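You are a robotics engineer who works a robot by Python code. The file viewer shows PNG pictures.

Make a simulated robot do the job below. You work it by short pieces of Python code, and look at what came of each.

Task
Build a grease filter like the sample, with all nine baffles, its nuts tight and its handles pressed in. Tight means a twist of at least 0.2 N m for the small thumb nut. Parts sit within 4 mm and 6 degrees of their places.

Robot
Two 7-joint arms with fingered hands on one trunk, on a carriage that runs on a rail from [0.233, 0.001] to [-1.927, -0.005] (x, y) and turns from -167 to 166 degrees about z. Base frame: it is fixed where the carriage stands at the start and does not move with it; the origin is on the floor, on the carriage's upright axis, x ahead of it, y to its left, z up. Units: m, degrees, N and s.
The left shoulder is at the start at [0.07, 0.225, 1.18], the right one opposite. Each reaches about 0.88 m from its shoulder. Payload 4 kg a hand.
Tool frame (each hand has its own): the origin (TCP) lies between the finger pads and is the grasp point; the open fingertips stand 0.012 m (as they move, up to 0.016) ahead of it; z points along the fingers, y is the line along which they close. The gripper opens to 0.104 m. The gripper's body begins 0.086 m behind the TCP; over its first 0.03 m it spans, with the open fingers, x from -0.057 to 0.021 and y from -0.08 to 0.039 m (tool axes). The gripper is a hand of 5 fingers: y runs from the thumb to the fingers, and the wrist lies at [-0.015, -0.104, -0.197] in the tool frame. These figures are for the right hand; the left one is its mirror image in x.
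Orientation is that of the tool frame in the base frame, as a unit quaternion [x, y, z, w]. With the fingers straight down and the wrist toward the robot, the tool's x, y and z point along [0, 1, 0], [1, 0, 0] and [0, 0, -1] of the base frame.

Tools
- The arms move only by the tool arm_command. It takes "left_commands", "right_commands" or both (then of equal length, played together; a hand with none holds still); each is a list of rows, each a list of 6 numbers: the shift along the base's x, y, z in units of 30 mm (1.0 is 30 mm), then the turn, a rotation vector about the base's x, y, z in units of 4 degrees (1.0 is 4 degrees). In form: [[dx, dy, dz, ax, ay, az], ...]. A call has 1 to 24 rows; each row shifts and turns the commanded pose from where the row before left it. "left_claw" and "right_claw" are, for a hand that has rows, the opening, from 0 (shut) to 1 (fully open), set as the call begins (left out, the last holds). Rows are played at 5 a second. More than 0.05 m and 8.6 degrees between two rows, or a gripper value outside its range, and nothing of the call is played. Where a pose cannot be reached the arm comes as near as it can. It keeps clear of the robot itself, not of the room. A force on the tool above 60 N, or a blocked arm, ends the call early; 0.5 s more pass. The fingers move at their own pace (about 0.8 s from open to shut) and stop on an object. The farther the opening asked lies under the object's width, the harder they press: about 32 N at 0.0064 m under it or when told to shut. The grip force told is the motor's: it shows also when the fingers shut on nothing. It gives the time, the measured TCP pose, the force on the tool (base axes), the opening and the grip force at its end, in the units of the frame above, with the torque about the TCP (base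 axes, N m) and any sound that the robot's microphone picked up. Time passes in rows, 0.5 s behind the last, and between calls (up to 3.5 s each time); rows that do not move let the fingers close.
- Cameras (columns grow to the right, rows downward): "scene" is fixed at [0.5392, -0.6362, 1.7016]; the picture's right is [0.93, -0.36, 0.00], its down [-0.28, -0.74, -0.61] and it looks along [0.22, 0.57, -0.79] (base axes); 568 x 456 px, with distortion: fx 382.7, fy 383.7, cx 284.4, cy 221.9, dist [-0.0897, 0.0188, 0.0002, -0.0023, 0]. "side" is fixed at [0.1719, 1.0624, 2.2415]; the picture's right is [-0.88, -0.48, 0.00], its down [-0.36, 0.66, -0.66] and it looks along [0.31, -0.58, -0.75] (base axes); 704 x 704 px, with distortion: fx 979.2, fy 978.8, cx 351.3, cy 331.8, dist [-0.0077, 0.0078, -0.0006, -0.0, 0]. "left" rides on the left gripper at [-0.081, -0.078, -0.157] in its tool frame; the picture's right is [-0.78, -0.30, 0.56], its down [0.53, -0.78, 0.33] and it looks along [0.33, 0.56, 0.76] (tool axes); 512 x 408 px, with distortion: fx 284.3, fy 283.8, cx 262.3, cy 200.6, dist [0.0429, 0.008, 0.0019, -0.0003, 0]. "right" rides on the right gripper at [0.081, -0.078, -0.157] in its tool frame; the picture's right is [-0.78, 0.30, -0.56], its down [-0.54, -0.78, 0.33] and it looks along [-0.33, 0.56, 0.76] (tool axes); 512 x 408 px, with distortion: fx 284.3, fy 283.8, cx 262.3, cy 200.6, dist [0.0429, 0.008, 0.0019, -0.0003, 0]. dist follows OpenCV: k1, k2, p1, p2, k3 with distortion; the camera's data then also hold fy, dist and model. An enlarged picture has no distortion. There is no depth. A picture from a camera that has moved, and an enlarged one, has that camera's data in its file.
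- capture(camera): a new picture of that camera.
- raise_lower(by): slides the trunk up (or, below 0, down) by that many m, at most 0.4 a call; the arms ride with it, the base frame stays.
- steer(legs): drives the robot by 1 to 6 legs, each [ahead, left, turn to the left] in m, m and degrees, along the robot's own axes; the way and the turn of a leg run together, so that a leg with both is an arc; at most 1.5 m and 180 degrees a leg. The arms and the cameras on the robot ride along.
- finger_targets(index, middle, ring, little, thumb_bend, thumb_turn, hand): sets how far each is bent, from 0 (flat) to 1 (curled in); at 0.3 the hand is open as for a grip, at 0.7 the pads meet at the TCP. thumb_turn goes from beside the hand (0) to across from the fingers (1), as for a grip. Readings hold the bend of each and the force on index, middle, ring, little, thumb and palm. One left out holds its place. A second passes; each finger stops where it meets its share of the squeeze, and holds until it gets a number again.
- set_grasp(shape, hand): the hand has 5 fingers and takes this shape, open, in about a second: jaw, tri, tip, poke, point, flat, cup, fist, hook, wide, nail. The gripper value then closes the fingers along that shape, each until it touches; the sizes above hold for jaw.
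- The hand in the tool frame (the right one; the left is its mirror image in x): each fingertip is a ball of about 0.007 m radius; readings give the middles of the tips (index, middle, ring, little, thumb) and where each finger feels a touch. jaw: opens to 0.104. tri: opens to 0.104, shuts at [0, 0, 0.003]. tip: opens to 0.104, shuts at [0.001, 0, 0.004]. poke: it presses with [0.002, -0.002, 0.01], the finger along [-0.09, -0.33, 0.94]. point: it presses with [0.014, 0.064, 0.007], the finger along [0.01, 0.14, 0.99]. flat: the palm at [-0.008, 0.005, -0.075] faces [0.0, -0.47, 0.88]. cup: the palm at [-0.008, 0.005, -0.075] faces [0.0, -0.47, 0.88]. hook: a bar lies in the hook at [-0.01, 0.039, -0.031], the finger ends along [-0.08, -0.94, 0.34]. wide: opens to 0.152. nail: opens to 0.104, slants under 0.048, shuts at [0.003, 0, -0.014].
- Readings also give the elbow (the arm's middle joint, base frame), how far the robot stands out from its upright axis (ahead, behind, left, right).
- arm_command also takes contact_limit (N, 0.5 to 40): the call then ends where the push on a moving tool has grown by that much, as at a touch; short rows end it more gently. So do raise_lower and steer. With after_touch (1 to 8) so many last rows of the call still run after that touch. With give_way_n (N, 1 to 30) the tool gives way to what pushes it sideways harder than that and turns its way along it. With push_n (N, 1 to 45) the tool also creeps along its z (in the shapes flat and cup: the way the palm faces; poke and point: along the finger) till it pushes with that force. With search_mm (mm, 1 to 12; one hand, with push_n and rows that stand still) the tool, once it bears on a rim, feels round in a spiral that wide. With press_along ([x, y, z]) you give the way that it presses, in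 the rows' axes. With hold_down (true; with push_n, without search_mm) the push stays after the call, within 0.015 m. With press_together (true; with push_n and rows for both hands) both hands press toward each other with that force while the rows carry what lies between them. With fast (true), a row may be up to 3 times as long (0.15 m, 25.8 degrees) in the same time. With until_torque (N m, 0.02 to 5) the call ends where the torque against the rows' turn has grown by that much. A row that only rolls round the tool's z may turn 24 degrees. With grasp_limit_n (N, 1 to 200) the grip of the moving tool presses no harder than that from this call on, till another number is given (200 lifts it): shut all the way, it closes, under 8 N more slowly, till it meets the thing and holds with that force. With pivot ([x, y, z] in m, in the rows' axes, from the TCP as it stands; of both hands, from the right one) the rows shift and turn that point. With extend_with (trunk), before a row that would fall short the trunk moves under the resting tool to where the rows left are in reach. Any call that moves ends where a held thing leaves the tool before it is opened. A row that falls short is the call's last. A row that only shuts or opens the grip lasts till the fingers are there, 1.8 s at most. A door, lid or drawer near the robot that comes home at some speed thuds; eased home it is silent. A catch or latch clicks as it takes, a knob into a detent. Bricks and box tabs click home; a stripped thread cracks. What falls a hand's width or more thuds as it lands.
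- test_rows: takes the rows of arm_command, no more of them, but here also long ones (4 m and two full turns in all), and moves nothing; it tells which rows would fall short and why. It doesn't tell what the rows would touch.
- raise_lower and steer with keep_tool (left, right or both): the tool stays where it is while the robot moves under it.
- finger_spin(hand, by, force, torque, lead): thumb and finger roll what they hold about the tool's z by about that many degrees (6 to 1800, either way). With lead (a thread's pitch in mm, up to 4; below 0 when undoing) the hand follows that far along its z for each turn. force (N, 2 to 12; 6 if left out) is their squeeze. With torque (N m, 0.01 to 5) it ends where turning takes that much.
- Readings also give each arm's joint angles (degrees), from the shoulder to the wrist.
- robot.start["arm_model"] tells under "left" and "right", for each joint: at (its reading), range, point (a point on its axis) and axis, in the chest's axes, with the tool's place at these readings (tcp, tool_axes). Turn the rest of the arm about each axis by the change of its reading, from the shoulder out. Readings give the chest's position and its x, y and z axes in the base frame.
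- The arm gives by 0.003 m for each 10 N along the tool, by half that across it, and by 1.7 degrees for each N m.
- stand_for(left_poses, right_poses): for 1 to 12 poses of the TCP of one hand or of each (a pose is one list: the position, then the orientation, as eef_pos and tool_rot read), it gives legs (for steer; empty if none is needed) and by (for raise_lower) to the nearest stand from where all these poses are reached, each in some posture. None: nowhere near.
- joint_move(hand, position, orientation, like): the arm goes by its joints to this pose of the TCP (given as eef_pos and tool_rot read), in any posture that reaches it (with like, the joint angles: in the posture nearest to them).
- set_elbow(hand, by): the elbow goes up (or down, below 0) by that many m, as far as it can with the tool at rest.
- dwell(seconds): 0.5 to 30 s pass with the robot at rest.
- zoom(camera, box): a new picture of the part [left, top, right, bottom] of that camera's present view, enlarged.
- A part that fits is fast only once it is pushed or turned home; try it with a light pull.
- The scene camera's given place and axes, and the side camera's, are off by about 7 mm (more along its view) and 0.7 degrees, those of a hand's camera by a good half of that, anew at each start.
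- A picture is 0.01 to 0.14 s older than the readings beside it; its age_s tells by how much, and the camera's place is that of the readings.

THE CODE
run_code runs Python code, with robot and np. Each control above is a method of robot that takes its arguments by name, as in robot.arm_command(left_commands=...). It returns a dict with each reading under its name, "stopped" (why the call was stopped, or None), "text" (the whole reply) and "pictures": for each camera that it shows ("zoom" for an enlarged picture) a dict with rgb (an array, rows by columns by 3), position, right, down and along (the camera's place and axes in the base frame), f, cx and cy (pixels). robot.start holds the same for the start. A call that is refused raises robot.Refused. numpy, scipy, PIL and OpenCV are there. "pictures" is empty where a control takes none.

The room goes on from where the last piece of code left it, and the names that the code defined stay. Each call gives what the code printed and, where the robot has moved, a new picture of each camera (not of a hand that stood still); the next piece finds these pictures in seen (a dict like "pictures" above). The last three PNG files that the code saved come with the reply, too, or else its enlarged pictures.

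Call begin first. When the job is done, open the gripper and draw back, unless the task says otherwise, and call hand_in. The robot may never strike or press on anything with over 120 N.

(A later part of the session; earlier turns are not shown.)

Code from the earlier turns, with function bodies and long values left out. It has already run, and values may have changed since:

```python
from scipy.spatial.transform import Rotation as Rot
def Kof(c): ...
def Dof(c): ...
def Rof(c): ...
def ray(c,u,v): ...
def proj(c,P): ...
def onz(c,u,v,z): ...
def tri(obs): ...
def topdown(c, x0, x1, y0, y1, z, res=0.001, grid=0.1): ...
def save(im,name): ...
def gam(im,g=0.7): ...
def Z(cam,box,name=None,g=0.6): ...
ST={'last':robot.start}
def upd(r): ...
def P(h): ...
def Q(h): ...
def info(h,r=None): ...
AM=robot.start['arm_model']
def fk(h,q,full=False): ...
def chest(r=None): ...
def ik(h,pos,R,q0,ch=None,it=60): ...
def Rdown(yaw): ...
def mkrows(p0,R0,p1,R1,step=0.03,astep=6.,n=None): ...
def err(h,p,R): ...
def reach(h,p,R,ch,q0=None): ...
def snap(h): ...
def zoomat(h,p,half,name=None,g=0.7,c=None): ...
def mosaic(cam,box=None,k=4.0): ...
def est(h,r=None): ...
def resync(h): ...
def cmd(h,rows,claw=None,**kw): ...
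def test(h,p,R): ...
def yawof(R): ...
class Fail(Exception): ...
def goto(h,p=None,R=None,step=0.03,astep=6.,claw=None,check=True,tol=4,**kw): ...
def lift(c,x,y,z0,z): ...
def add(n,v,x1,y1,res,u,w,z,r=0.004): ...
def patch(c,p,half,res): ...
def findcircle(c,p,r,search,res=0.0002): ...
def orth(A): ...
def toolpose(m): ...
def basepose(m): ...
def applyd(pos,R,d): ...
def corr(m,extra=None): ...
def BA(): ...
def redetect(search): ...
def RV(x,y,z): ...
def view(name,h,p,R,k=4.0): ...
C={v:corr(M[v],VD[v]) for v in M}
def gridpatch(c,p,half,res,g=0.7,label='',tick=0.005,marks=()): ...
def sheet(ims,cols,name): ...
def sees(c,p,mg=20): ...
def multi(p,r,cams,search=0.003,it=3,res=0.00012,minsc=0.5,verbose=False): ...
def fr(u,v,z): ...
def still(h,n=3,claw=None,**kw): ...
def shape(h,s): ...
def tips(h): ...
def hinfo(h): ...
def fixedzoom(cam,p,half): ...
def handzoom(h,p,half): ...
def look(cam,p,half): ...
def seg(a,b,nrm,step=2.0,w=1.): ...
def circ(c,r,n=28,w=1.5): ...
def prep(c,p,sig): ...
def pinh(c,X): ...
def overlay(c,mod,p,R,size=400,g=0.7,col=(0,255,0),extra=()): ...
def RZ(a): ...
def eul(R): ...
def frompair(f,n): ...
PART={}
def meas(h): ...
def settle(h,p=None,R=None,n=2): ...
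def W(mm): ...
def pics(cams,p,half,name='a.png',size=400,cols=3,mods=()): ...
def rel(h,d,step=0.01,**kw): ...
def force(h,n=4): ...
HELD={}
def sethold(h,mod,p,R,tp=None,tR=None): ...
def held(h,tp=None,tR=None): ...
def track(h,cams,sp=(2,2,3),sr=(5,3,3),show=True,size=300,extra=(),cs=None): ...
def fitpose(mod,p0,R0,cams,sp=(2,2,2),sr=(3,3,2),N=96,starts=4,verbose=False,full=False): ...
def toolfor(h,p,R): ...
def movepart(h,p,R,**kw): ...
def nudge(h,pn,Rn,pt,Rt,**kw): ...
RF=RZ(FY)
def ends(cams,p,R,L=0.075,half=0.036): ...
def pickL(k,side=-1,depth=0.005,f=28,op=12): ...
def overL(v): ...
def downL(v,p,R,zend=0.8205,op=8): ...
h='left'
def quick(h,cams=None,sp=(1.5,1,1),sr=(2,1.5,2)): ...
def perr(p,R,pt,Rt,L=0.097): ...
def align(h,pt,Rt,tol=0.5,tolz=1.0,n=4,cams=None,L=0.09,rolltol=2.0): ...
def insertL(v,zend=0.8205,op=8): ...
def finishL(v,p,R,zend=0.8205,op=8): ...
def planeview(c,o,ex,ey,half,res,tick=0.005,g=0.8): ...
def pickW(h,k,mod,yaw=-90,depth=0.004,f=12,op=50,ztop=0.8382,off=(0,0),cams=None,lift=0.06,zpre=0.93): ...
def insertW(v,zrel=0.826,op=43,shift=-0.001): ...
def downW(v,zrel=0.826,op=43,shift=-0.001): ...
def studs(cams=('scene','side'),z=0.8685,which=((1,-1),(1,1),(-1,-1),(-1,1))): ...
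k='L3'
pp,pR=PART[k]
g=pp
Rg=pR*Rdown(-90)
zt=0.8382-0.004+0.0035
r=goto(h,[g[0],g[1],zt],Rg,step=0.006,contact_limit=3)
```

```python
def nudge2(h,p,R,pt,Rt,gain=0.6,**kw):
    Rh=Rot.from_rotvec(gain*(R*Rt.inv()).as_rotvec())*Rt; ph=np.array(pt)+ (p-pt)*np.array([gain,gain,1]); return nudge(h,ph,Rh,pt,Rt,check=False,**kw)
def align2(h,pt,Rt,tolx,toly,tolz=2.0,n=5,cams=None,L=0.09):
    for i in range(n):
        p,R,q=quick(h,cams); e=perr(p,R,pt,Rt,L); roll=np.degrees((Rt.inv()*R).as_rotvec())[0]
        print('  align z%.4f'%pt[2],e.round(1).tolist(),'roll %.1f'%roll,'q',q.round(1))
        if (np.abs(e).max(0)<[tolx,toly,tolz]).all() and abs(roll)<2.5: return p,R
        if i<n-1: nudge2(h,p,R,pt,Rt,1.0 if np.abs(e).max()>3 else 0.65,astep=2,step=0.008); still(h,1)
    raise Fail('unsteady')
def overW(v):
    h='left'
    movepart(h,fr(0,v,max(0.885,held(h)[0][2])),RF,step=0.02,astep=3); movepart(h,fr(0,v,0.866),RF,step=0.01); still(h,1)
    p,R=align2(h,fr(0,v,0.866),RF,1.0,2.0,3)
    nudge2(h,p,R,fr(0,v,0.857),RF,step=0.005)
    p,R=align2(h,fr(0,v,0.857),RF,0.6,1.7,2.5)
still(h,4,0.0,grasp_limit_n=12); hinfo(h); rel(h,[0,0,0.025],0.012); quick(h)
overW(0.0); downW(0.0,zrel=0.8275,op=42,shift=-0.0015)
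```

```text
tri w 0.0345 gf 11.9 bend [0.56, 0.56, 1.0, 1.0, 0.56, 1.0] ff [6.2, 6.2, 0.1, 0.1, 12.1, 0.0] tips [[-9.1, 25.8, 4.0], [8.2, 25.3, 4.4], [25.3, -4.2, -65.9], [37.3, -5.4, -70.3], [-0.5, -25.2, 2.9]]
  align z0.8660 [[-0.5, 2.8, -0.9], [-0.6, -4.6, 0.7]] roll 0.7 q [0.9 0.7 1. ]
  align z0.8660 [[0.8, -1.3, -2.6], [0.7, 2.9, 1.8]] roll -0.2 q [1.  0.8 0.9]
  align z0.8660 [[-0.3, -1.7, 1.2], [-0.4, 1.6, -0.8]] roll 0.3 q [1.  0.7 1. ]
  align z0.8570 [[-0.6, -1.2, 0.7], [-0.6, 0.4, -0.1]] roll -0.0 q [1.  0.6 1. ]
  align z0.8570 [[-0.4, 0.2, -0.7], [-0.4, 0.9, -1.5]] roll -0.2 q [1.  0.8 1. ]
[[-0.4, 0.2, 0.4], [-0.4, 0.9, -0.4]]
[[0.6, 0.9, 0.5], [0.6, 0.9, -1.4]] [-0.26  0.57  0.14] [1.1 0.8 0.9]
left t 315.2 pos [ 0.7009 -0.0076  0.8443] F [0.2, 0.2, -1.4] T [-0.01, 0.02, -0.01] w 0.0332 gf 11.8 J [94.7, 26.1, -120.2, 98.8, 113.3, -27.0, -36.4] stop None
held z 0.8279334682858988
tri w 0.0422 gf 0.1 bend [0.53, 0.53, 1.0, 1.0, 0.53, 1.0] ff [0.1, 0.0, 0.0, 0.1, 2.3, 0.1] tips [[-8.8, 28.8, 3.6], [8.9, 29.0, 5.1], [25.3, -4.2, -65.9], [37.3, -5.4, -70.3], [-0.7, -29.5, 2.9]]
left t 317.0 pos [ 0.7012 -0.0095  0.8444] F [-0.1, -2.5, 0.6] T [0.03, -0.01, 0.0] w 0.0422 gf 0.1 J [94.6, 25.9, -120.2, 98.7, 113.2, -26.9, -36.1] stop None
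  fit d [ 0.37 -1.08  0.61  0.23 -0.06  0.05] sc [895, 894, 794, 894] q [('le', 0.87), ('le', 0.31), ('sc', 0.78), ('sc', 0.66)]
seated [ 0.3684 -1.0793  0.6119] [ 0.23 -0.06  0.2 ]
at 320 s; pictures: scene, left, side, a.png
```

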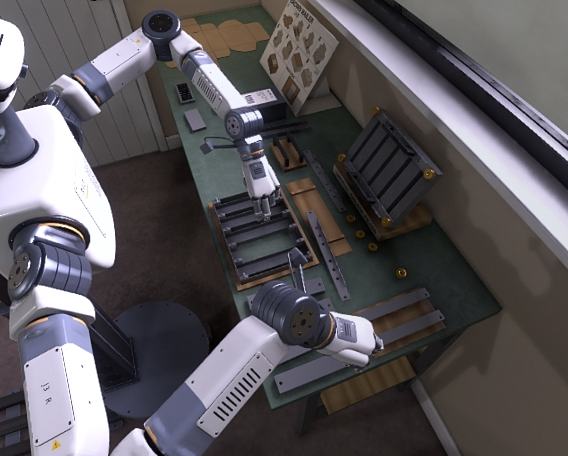

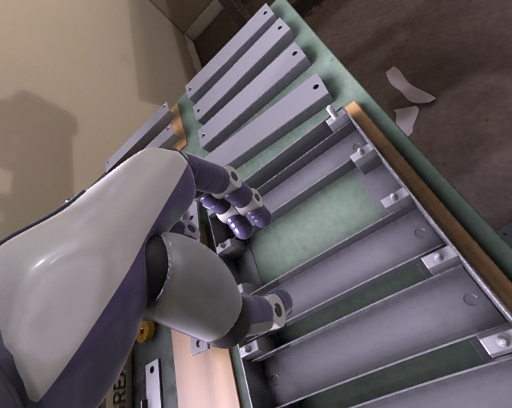

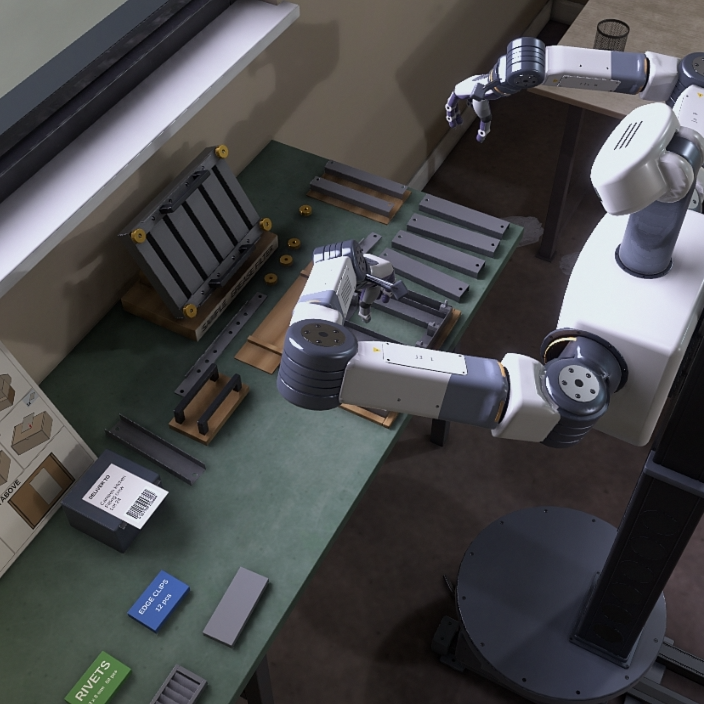

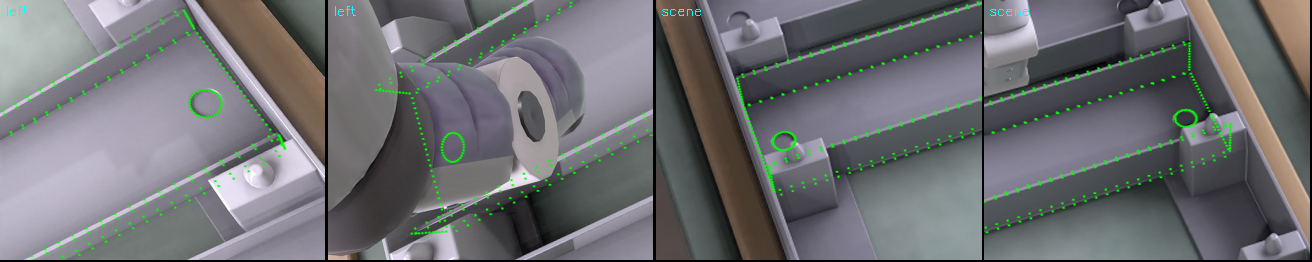

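```python
ims=[]
for p,vs in (([0.90,0.30,0.872],['l0','l1','l6','side']),([0.90,0.22,0.872],['l0','l1','l6','side'])):
    for v in vs: ims.append(gridpatch(C[v],p,0.045,0.00027,label=v+str(p),g=0.5))
sheet(ims,4,'a.png')
ims=[gridpatch(C[v],[0.90,0.46,0.90],0.09,0.0005,label=v,g=0.5,tick=0.01) for v in ('l1','side','scene')]
sheet(ims,3,'b.png')
```

```text
at 320 s; pictures: a.png, b.png
```

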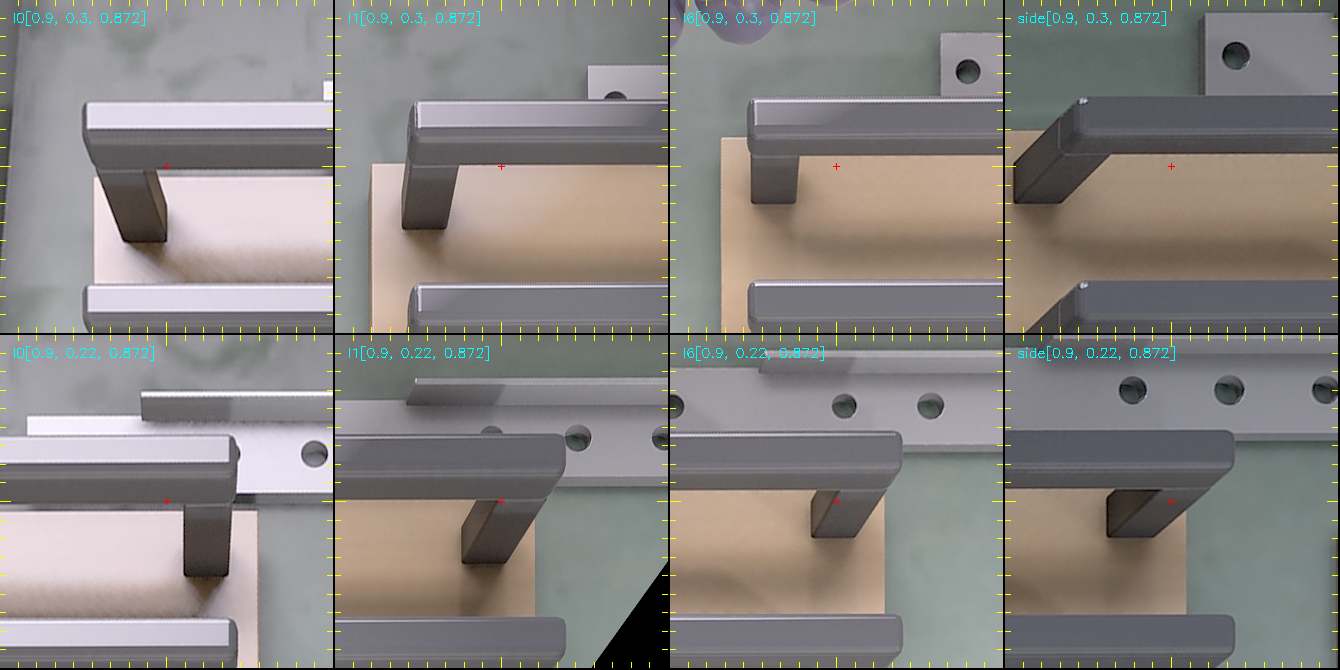

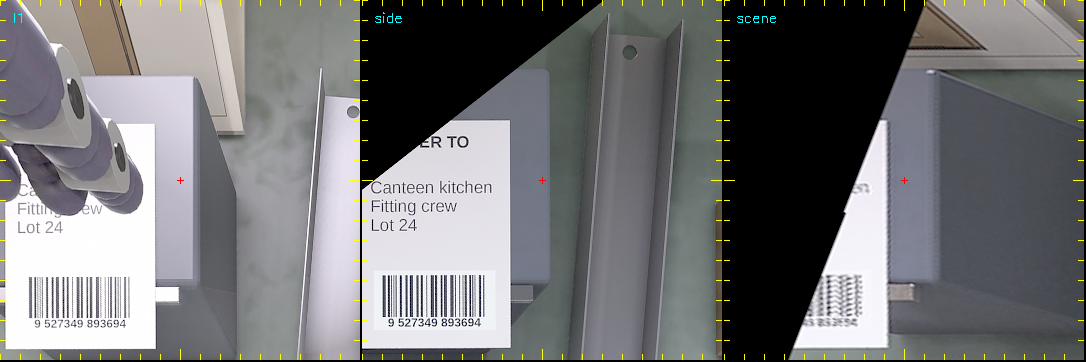

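```python
def pose7(p,R): return list(map(float,np.r_[p,R.as_quat()]))
pp,pR=PART['L4']; Rg=pR*Rdown(-90)
goto(h,[0.75,0.25,0.96],Rg,claw=W(46))
print(test(h,[pp[0],pp[1],0.93],Rg)['text'][:330])
print(test(h,[pp[0],pp[1],0.838],Rg)['text'][:330])
print(robot.stand_for(left_poses=[pose7([pp[0],pp[1],0.838],Rg),pose7([pp[0],pp[1],0.93],Rg)])['text'])
def chs(x,th,z): return np.array([x,0,z]),RZ(th).as_matrix()
for x,th,z in [(0.23,0,1.1),(0.23,-10,1.12),(0.23,-20,1.15),(0.23,-30,1.18)]:
    print(x,th,z,[reach(h,[pp[0],pp[1],zz],Rg,chs(x,th,z))[0:2] for zz in(0.838,)])
```

```text
left hand would fall short: row 10, 11, 12 (row 10: the arm is stretched; short by 0.009 m and 0.0 degrees; no clear posture reaches the last pose from here; it does with the tool turned by [19.0, -23.0, 0.0] degrees about the base axes; with extend_with the robot looks for a place from which the rows are in reach)
left fingerti
left hand would fall short: row 10, 11, 12 (row 10: the arm is stretched; short by 0.02 m and 0.0 degrees; no clear posture reaches the last pose from here; it does with the tool turned by [19.0, -23.0, 0.0] degrees about the base axes; with extend_with the robot looks for a place from which the rows are in reach)
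left fingertip
legs: None
by: None
0.23 0 1.1 [(array([  81.772 ,   32.1546,  -74.1762,   21.3451,  112.2865,  -94.3181, -105.0532]), np.float64(0.03157663973682002))]
0.23 -10 1.12 [(array([  75.3092,   42.2   ,  -55.1527,   19.1887,   97.6321,  -99.1176, -108.3091]), np.float64(0.012441600197629812))]
0.23 -20 1.15 [(array([  67.7195,   54.4915,  -55.4322,   18.8293,  104.7307,  -97.8477, -112.7142]), np.float64(8.219881632744316e-10))]
0.23 -30 1.18 [(array([  46.1791,   69.1179,  -43.4394,   27.1622,  113.3644,  -94.1125, -113.6638]), np.float64(1.8222841879606804e-12))]
at 322 s; pictures: scene, left, side
```

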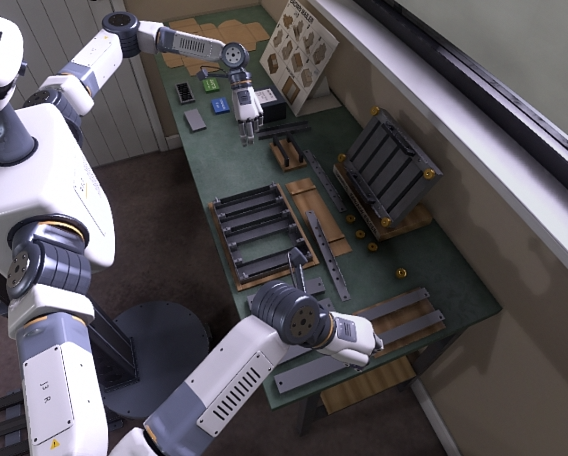

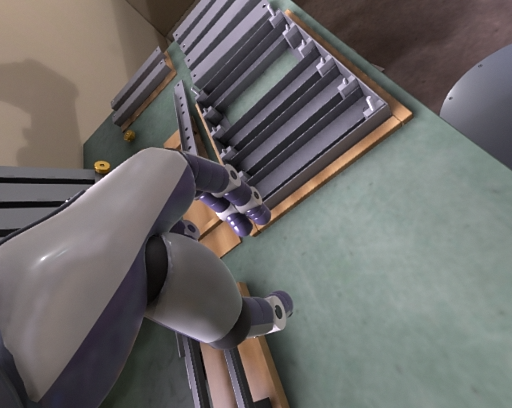

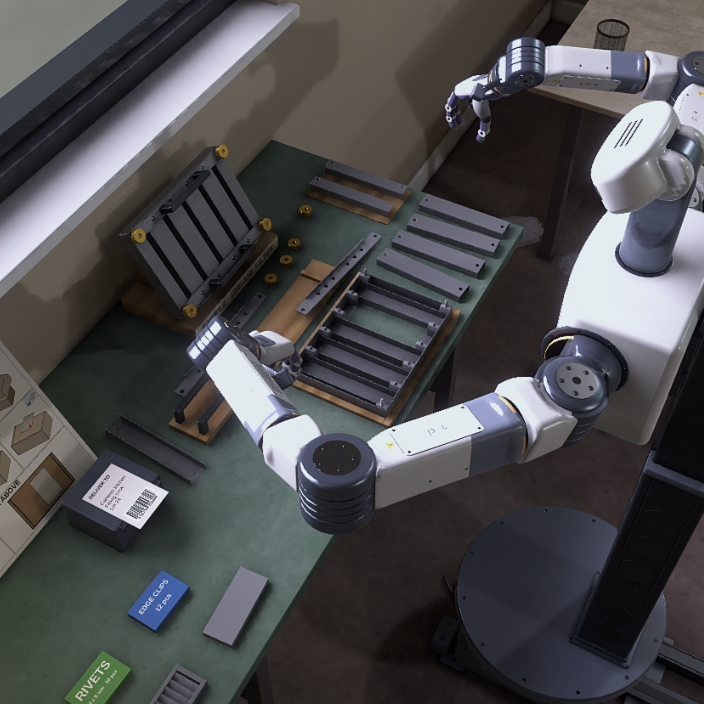

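```python
r=upd(robot.steer(legs=[[0.0,0,-28]])); print(r['stopped'],r['robot x, y, heading'],r['chest position']); 
r=upd(robot.raise_lower(by=-0.04,keep_tool='both')); print(r['stopped'],r['chest position']); resync('left'); resync('right'); info('left'); info('right')
goto(h,[0.80,0.25,0.96],Rg)
print(test(h,[pp[0],pp[1],0.93],Rg)['text'][:130])
print(test(h,[pp[0],pp[1],0.838],Rg)['text'][:130])
still(h,2)
c=look(h,fr(-0.088,0.135,0.8685),0.03); print(findcircle(c,fr(-0.088,0.135,0.8685),0.002,0.004,0.00012),fr(-0.088,0.135,0.8685))
```

```text
None [0.2182, -0.0001, -27.8] [0.2219, 0.0013, 1.18]
None [0.2219, 0.0008, 1.1422]
left t 325.2 pos [ 0.8029 -0.0261  0.9601] F [0.5, 0.0, 0.4] T [-0.01, -0.02, -0.01] w 0.0448 gf 0.0 J [103.4, 57.4, -106.5, 90.1, 131.9, -69.9, -71.2] stop None
right t 325.2 pos [ 0.4509 -0.6313  1.0303] F [-0.2, -0.5, 0.3] T [0.01, 0.01, -0.01] w 0.0523 gf 0.0 J [123.7, 85.5, -110.1, 113.8, -109.5, 76.4, -130.9] stop None
every row is in reach
left fingertips at the last pose, as now bent (base frame): [[0.912, 0.356, 0.925], [0.929, 0.355, 0.925], [
every row is in reach
left fingertips at the last pose, as now bent (base frame): [[0.912, 0.356, 0.833], [0.929, 0.355, 0.833], [
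(array([0.613 , 0.1262, 0.8685]), np.float64(0.929700904093298), np.float64(6.505742659934476)) [0.6128 0.1268 0.8685]
at 328 s; pictures: scene, right, left, side, 1100_zoom.png
```

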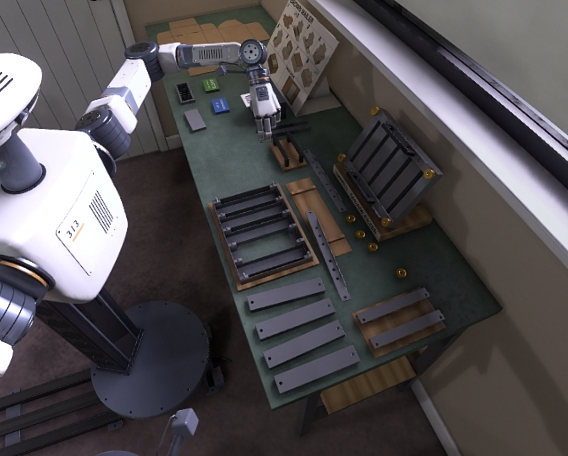

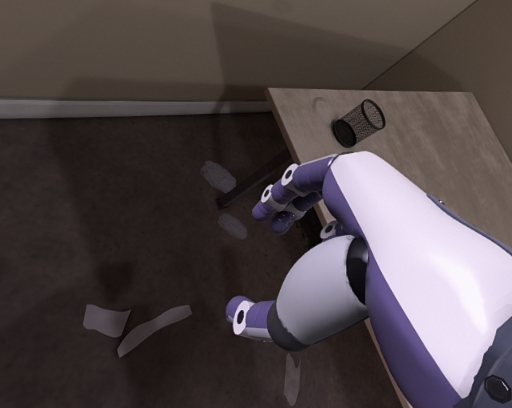

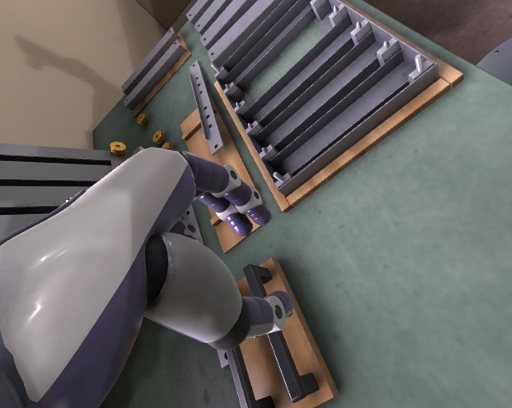

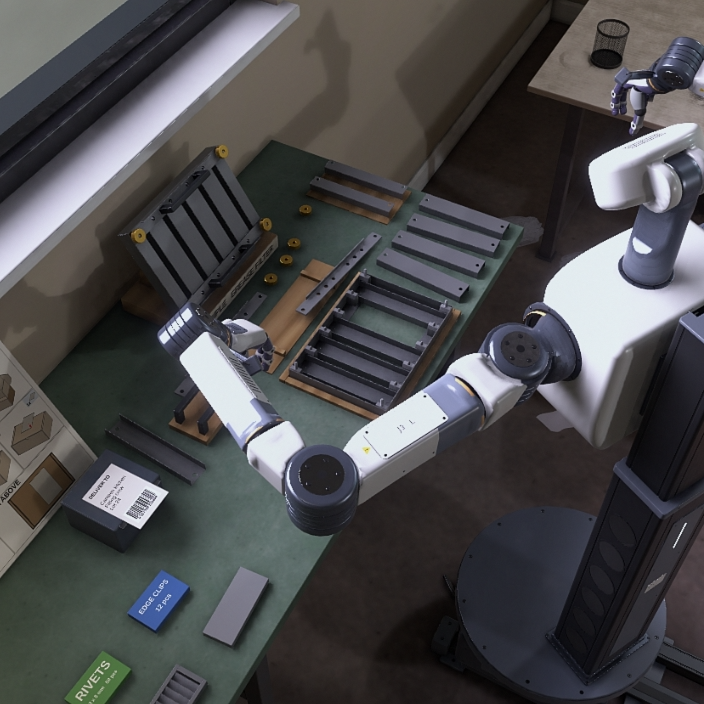

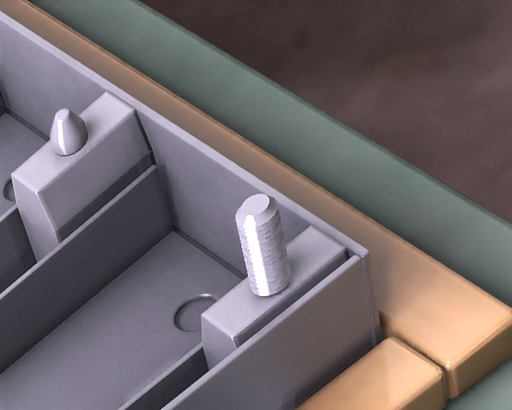

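```python
goto(h,[pp[0],pp[1],0.95],Rg); goto(h,[pp[0],pp[1],0.90],Rg,step=0.015,contact_limit=3); print(settle(h,n=1))
r=goto(h,[pp[0],pp[1],0.856],Rg,step=0.008,contact_limit=3); assert not r['stopped']; print(settle(h,n=1))
r=goto(h,[pp[0],pp[1],0.8382-0.0038+0.0035],Rg,step=0.006,contact_limit=3); assert not r['stopped']
sethold(h,'L',pp,pR); still(h,6,0.0,grasp_limit_n=12); hinfo(h)
rel(h,[0,0,0.016],0.006); rel(h,[0,0,0.07],0.015); still(h,2); hinfo(h)
p,R,cs=track(h,[h,'scene'],sp=(1.5,1.5,2),sr=(3,2,3),size=260)
```

```text
(array([-0.0903,  0.1931, -0.3568]), array([ 0.037 , -0.108 ,  0.0568]))
(array([ 0.395 ,  0.3692, -0.4778]), array([ 0.0564, -0.0978,  0.0558]))
tri w 0.0359 gf 12.3 bend [0.57, 0.57, 1.0, 1.0, 0.56, 1.0] ff [6.3, 5.1, 0.1, 0.1, 11.5, 0.0] tips [[-8.9, 24.2, 4.1], [10.1, 24.2, 2.2], [24.6, -7.2, -63.2], [36.1, -7.1, -68.3], [0.2, -26.4, 1.9]]
tri w 0.0355 gf 11.7 bend [0.57, 0.57, 1.0, 1.0, 0.56, 1.0] ff [6.3, 4.8, 0.1, 0.1, 11.3, 0.0] tips [[-8.9, 24.2, 4.1], [10.1, 24.2, 2.2], [25.0, -5.4, -65.1], [37.3, -6.7, -71.4], [0.2, -26.4, 1.9]]
  fit d [-0.27  0.73  0.2   0.11  0.23  0.15] sc [494, 494, 495, 494] q [('le', 0.64), ('sc', 0.46), ('sc', 0.32)]
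  part at [0.922  0.3858 0.9067] [ 0.06  0.22 -4.54]
at 343 s; pictures: scene, left, side, a.png
```

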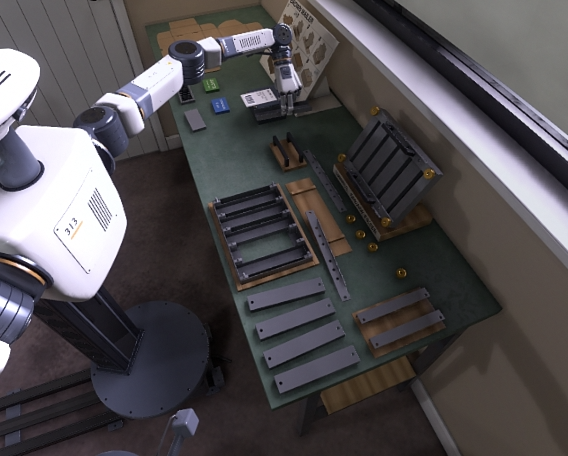

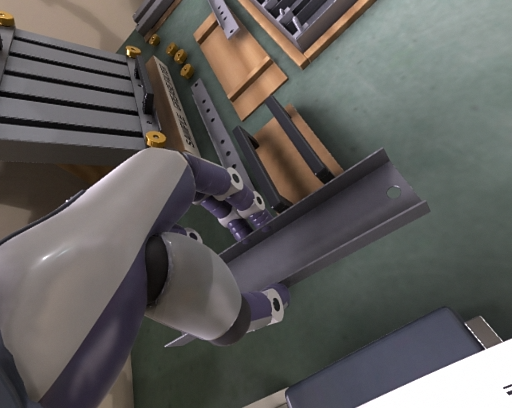

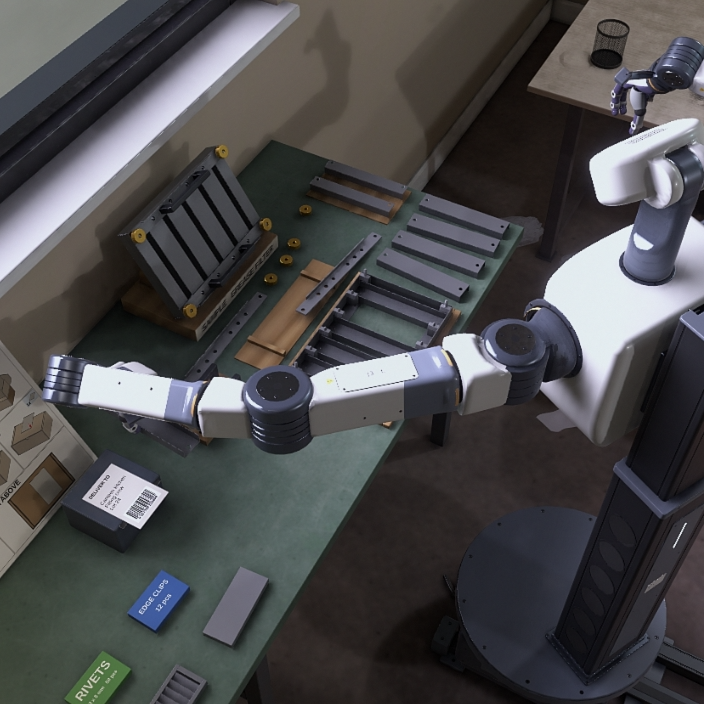

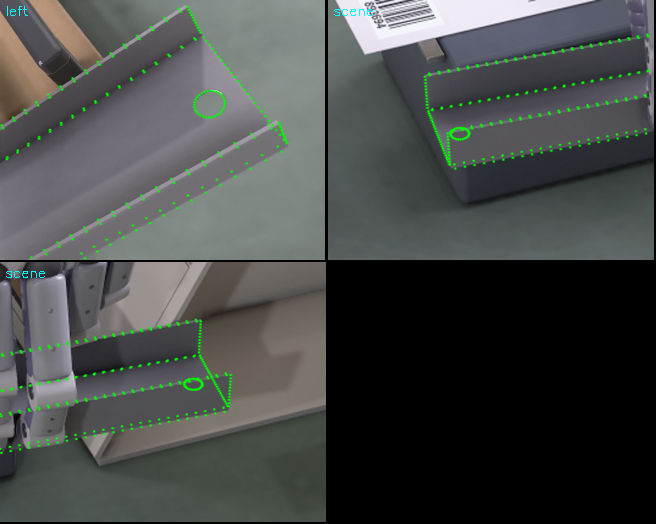

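```python
movepart(h,[0.74,0.30,0.907],RF,step=0.02); overW(-0.054); downW(-0.054,zrel=0.831,op=42,shift=0.0)
```

```text
align z0.8660 [[0.3, 3.0, -0.1], [0.3, -0.4, -1.3]] roll 0.2 q [0.8 0.6 1. ]
  align z0.8660 [[0.4, 0.1, -0.1], [0.4, 0.4, -0.7]] roll 0.2 q [0.9 0.8 1. ]
  align z0.8570 [[0.3, 0.8, 1.4], [0.3, 0.0, 1.9]] roll 0.3 q [0.8 0.7 1. ]
[[0.3, 0.8, -0.3], [0.3, -0.1, 0.3]]
[[-0.6, 0.5, -1.5], [-0.6, -0.7, -0.2]] [ 0.   -0.37 -0.21] [1.  0.8 0.9]
left t 355.6 pos [ 0.7038 -0.0633  0.8453] F [-0.2, -0.2, -1.5] T [-0.02, -0.03, -0.06] w 0.0346 gf 12.2 J [83.8, 64.1, -102.0, 120.7, 80.2, -38.9, -3.8] stop None
held z 0.830962436799786
tri w 0.0419 gf 0.1 bend [0.54, 0.54, 1.0, 1.0, 0.52, 1.0] ff [0.1, 1.1, 0.0, 0.0, 1.4, 0.0] tips [[-9.0, 26.0, 4.4], [8.4, 27.5, 4.8], [24.1, -4.1, -65.4], [37.3, -6.7, -71.4], [0.8, -28.7, 2.1]]
left t 357.4 pos [ 0.7031 -0.0634  0.8466] F [-0.9, -0.7, 1.7] T [0.01, -0.04, 0.0] w 0.0419 gf 0.1 J [83.8, 64.2, -102.0, 120.8, 80.2, -39.0, -3.7] stop None
  fit d [ 1.41  0.4   0.45  0.08 -0.08  0.29] sc [822, 843, 841, 841] q [('le', 0.89), ('le', 0.32), ('sc', 0.8), ('sc', 0.5)]
seated [1.4047 0.3995 0.4453] [ 0.08 -0.08  0.44]
at 360 s; pictures: scene, left, side, a.png
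```

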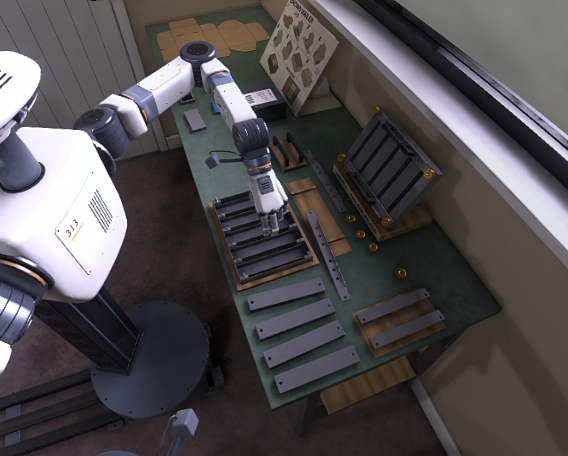

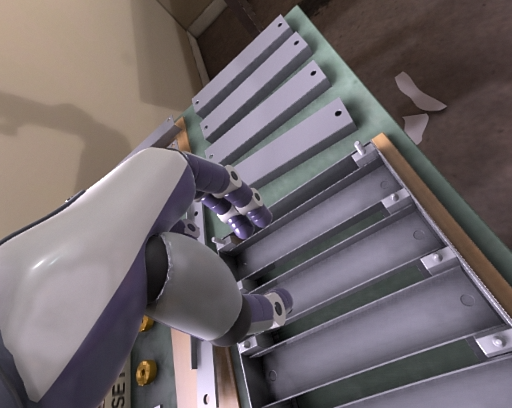

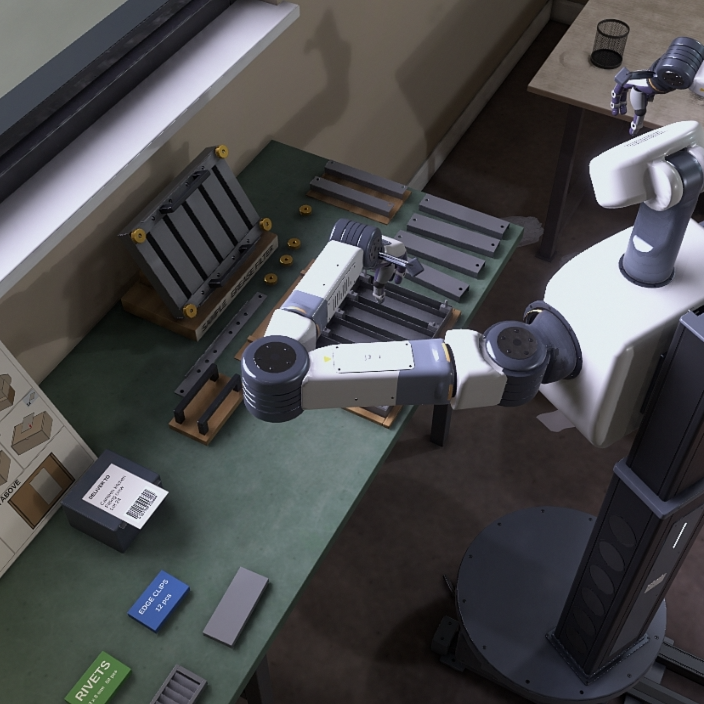

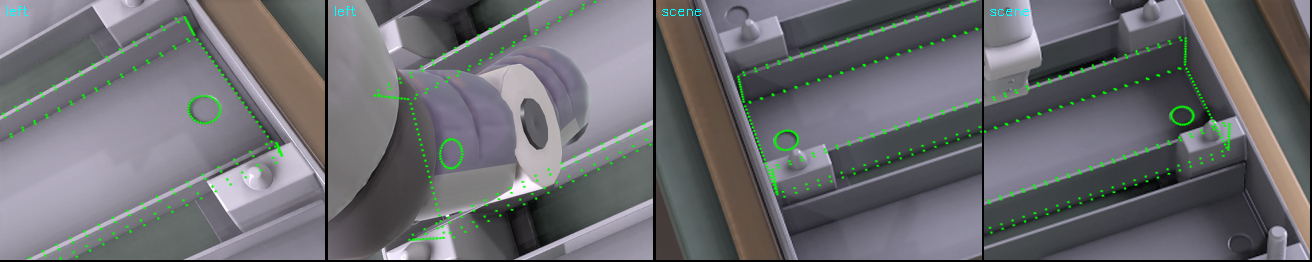

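```python
goto('left',[0.72,0.30,1.0],Rdown(-60),claw=W(60)); 
goto('left',[0.74,0.28,1.04],Rdown(-20))
r=upd(robot.steer(legs=[[0.0,0,33]])); print(r['stopped'],r['robot x, y, heading'],r['chest position']); resync('left'); resync('right'); info('left'); info('right')
def flip(q): 
    q=np.array(q,float); q[4]=(q[4]+360)%360-180; q[5]=-q[5]; q[6]=(q[6]+360)%360-180; return q
def simpath(h,q,way,ch=None,n=8):
    out=[];worst=999; p0,y0=way[0]; rg=np.array(AM[h]['range'])
    q,e=ik(h,p0,Rdown(y0),q,ch,100); out.append((q.round(),round(e,4)))
    for p1,y1 in way[1:]:
        em=0
        for t in np.arange(1,n+1)/n:
            q,e=ik(h,np.array(p0)*(1-t)+np.array(p1)*t,Rdown(y0*(1-t)+y1*t),q,ch,25); em=max(em,e)
        out.append((q.round(),round(em,4))); p0,y0=p1,y1
    return out
E0=PART['E0'][0]; q=ST['last']['right_joint angles']
for nm,q0 in (('same',q),('flip',[80,30,-100,60,60,-90,110])):
  for y2 in (90,-270):
    print(nm,y2)
    for o in simpath('right',q0,[([0.932,-0.349,0.848],-90),([0.932,-0.349,0.93],-90),([0.75,-0.25,0.95],(y2-90)/2),([0.70,0.0,0.93],y2),([0.70,0.12,0.855],y2)]): print('  ',o)
```

```text
None [0.2228, -0.0001, 4.9] [0.2215, -0.0003, 1.139]
left t 367.3 pos [0.5022 0.5201 1.0384] F [0.2, -0.7, 0.8] T [0.03, -0.01, 0.02] w 0.0591 gf 0.0 J [98.0, 119.0, -74.6, 128.5, 90.1, -74.6, 18.4] stop None
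right t 367.3 pos [ 0.759  -0.4037  1.0296] F [-0.4, 1.3, -0.2] T [0.03, 0.0, 0.01] w 0.0523 gf 0.1 J [127.3, 85.2, -113.4, 113.7, -109.0, 76.5, -131.0] stop None
same 90
   (array([  89.,   31., -109.,   51., -112.,   91.,  -62.]), np.float64(0.0))
   (array([  98.,   32., -111.,   54., -108.,   97.,  -65.]), np.float64(0.0))
   (array([  93.,   73.,  -92.,  126., -121.,   72., -117.]), np.float64(0.0))
   (array([  73.,   38.,  -70.,  107.,  -88.,   68., -172.]), np.float64(0.1013))
   (array([  81.,   21.,  -94.,   95.,  -90.,   48., -172.]), np.float64(0.0977))
same -270
   (array([  89.,   31., -109.,   51., -112.,   91.,  -62.]), np.float64(0.0))
   (array([  98.,   32., -111.,   54., -108.,   97.,  -65.]), np.float64(0.0))
   (array([ 106.,   41., -116.,   76.,  -52.,  109.,   37.]), np.float64(0.0))
   (array([  98.,   40., -102.,  108.,  -71.,   47.,  155.]), np.float64(0.0))
   (array([ 100.,   16., -118.,   95.,  -68.,   28.,  160.]), np.float64(0.0))
flip 90
   (array([ 82.,  32., -93.,  51.,  56., -96., 115.]), np.float64(0.0))
   (array([  93.,   33.,  -99.,   54.,   63., -101.,  113.]), np.float64(0.0))
   (array([ 86.,  73., -84., 126.,  58., -74.,  62.]), np.float64(0.0))
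   (array([ 75.,  40., -73., 108.,  93., -65., -21.]), np.float64(0.0))
   (array([ 67.,  20., -75.,  95.,  78., -62., -16.]), np.float64(0.0))
flip -270
   (array([ 82.,  32., -93.,  51.,  56., -96., 115.]), np.float64(0.0))
   (array([  93.,   33.,  -99.,   54.,   63., -101.,  113.]), np.float64(0.0))
   (array([ 131.,   22., -147.,   82.,  157.,  -91.,  172.]), np.float64(0.1906))
   (array([ 132.,    4., -147.,   92.,  164.,  -55.,  172.]), np.float64(0.4689))
   (array([ 114.,   -6., -147.,   76.,  164.,  -54.,  172.]), np.float64(0.4696))
at 367 s; pictures: scene, right, left, side
```

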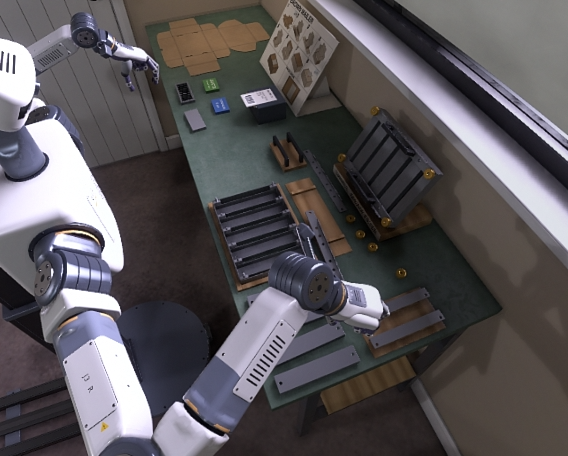

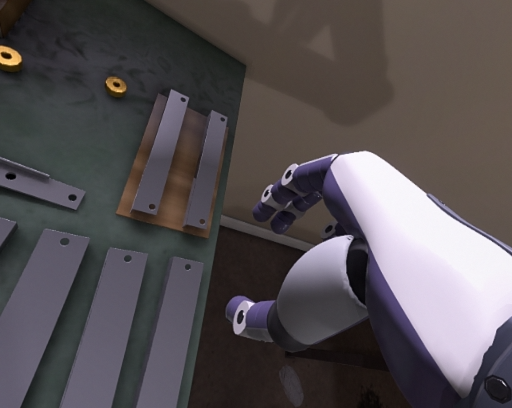

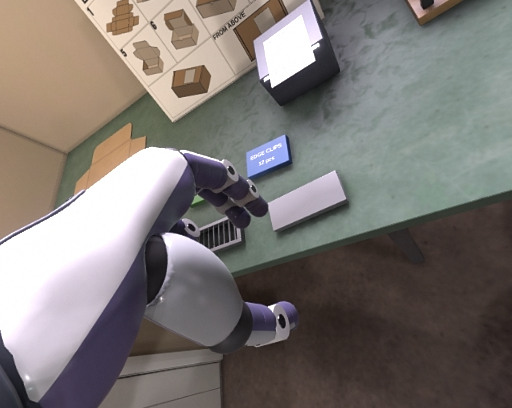

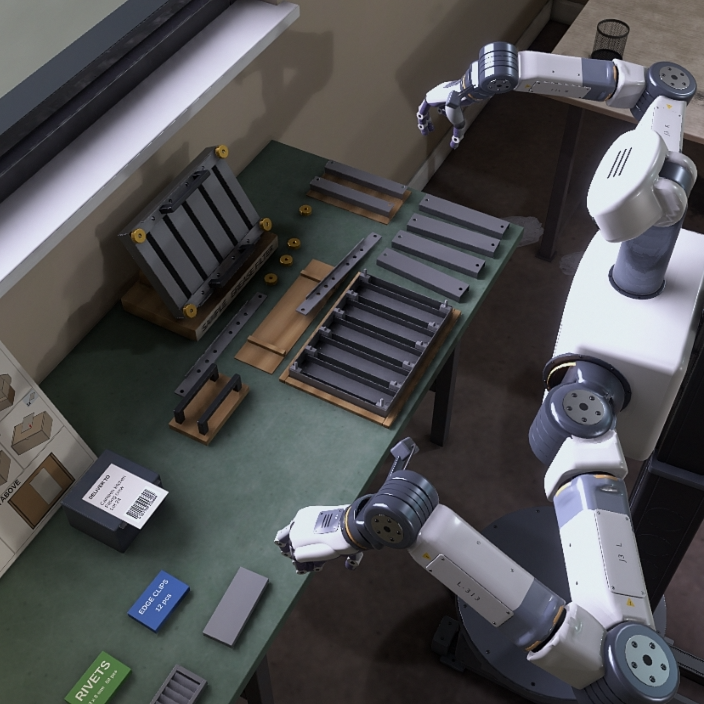

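```python
h='right'
goto(h,[0.62,-0.55,1.10],Rdown(-20)); info(h)
q,e=ik(h,[0.62,-0.55,1.10],Rdown(-20),flip(ST['last']['right_joint angles'])); print(q,e)
r=upd(robot.joint_move(hand=h,position=[0.62,-0.55,1.10],orientation=list(map(float,Rdown(-20).as_quat())),like=list(map(float,q)))); resync(h); info(h)
```

```text
right t 369.4 pos [ 0.6199 -0.5492  1.1003] F [-0.4, -0.3, 0.1] T [-0.02, 0.0, 0.0] w 0.0523 gf 0.2 J [137.4, 107.7, -94.3, 111.3, -105.3, 99.9, -158.2] stop None
[ 93.6883 110.8987 -63.573  111.6532  83.9911 -84.7568  24.7606] 2.6631122466478367e-16
right t 375.6 pos [ 0.6199 -0.5493  1.0999] F [-0.4, 0.2, 0.4] T [0.0, -0.01, 0.01] w 0.0524 gf 0.0 J [92.3, 111.4, -63.3, 111.9, 84.2, -83.6, 25.1] stop None
at 376 s; pictures: scene, right, side
```

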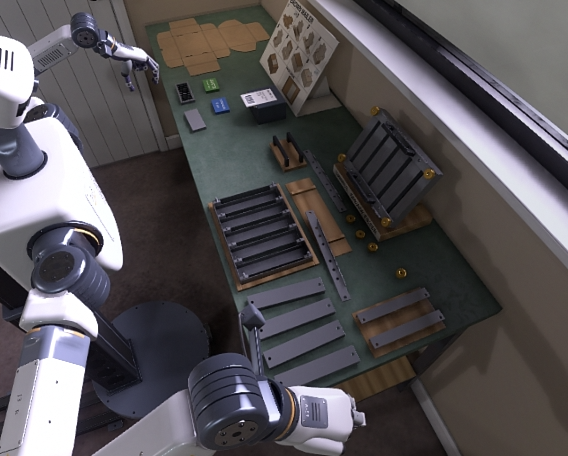

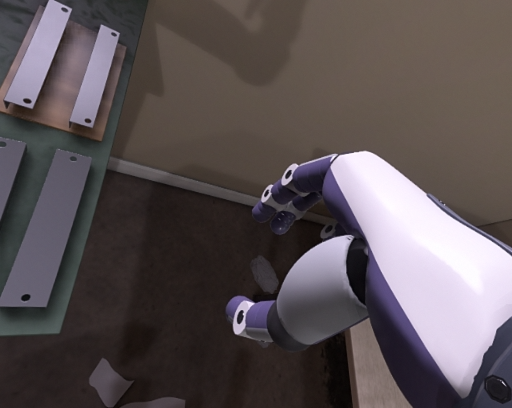

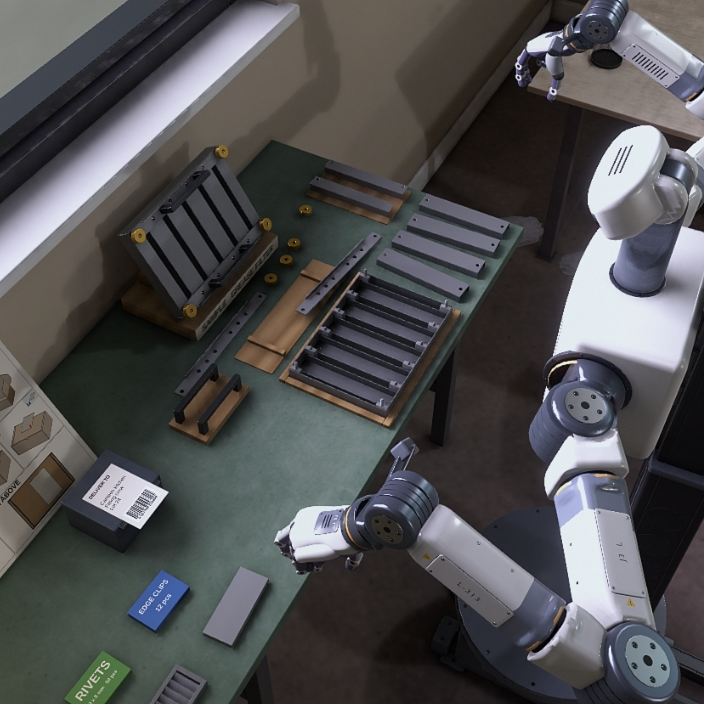

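```python
def pickE(k,f=10,depth=0.0028):
    h='right'; pp,pR=PART[k]; g=pp+pR.apply([0,0.0062,0]); Rg=pR*RV(-4,0,0)*Rdown(-90)
    goto(h,[0.80,-0.42,1.0],Rdown(-70),claw=W(36)); goto(h,[g[0],g[1],0.93],Rg); goto(h,[g[0],g[1],0.866],Rg,step=0.02); print(settle(h,n=2))
    r=goto(h,[g[0],g[1],pp[2]-depth+0.0035],Rg,step=0.006,contact_limit=3)
    if r['stopped']: raise Fail('touch')
    sethold(h,'E',pp,pR); still(h,6,0.0,grasp_limit_n=f); hinfo(h); print(ST['last'].get(h+'_touch')); info(h)
    rel(h,[0,0,0.008],0.004); still(h,2); hinfo(h)
    return track(h,[h,'scene','side'],sp=(1.5,1.5,2),sr=(5,2,3),size=300)
p,R,cs=pickE('E1')
```

```text
(array([-0.872 , -0.6169,  0.9101]), array([-0.0316,  0.3152, -0.3044]))
tri w 0.0176 gf 9.4 bend [0.65, 0.65, 1.0, 1.0, 0.64, 1.0] ff [3.9, 4.4, 0.0, 0.1, 4.4, 0.0] tips [[7.5, 13.7, 3.1], [-9.3, 13.8, 3.0], [-25.0, -5.0, -65.8], [-36.3, -6.1, -70.5], [0.6, -12.3, 1.4]]
[[0.0083, 0.0089, 0.0032], [-0.0091, 0.0091, 0.0036], None, None, [0.0003, -0.0068, 0.0024]]
right t 386.6 pos [ 0.9327 -0.4158  0.8496] F [0.9, -4.3, 0.6] T [-0.03, 0.01, -0.02] w 0.0176 gf 9.4 J [75.5, 35.1, -78.1, 47.6, 39.8, -97.1, 106.4] stop None
tri w 0.0132 gf 10.2 bend [0.68, 0.65, 1.0, 1.0, 0.64, 1.0] ff [2.9, 4.8, 0.0, 0.0, 7.0, 0.1] tips [[9.4, 11.0, 3.1], [-8.1, 12.8, 4.0], [-25.3, -4.0, -65.0], [-36.3, -6.1, -70.5], [0.1, -13.0, 2.1]]
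  fit d [ 0.65  3.78 -0.16 15.38  1.91  1.21] sc [313, 316, 316, 315] q [('ri', 0.24), ('sc', 0.34), ('sc', 0.15), ('si', 0.09), ('si', 0.19)]
  part at [ 0.9332 -0.4167  0.8537] [15.34  1.75  1.49]
at 388 s; pictures: scene, right, side, a.png
```

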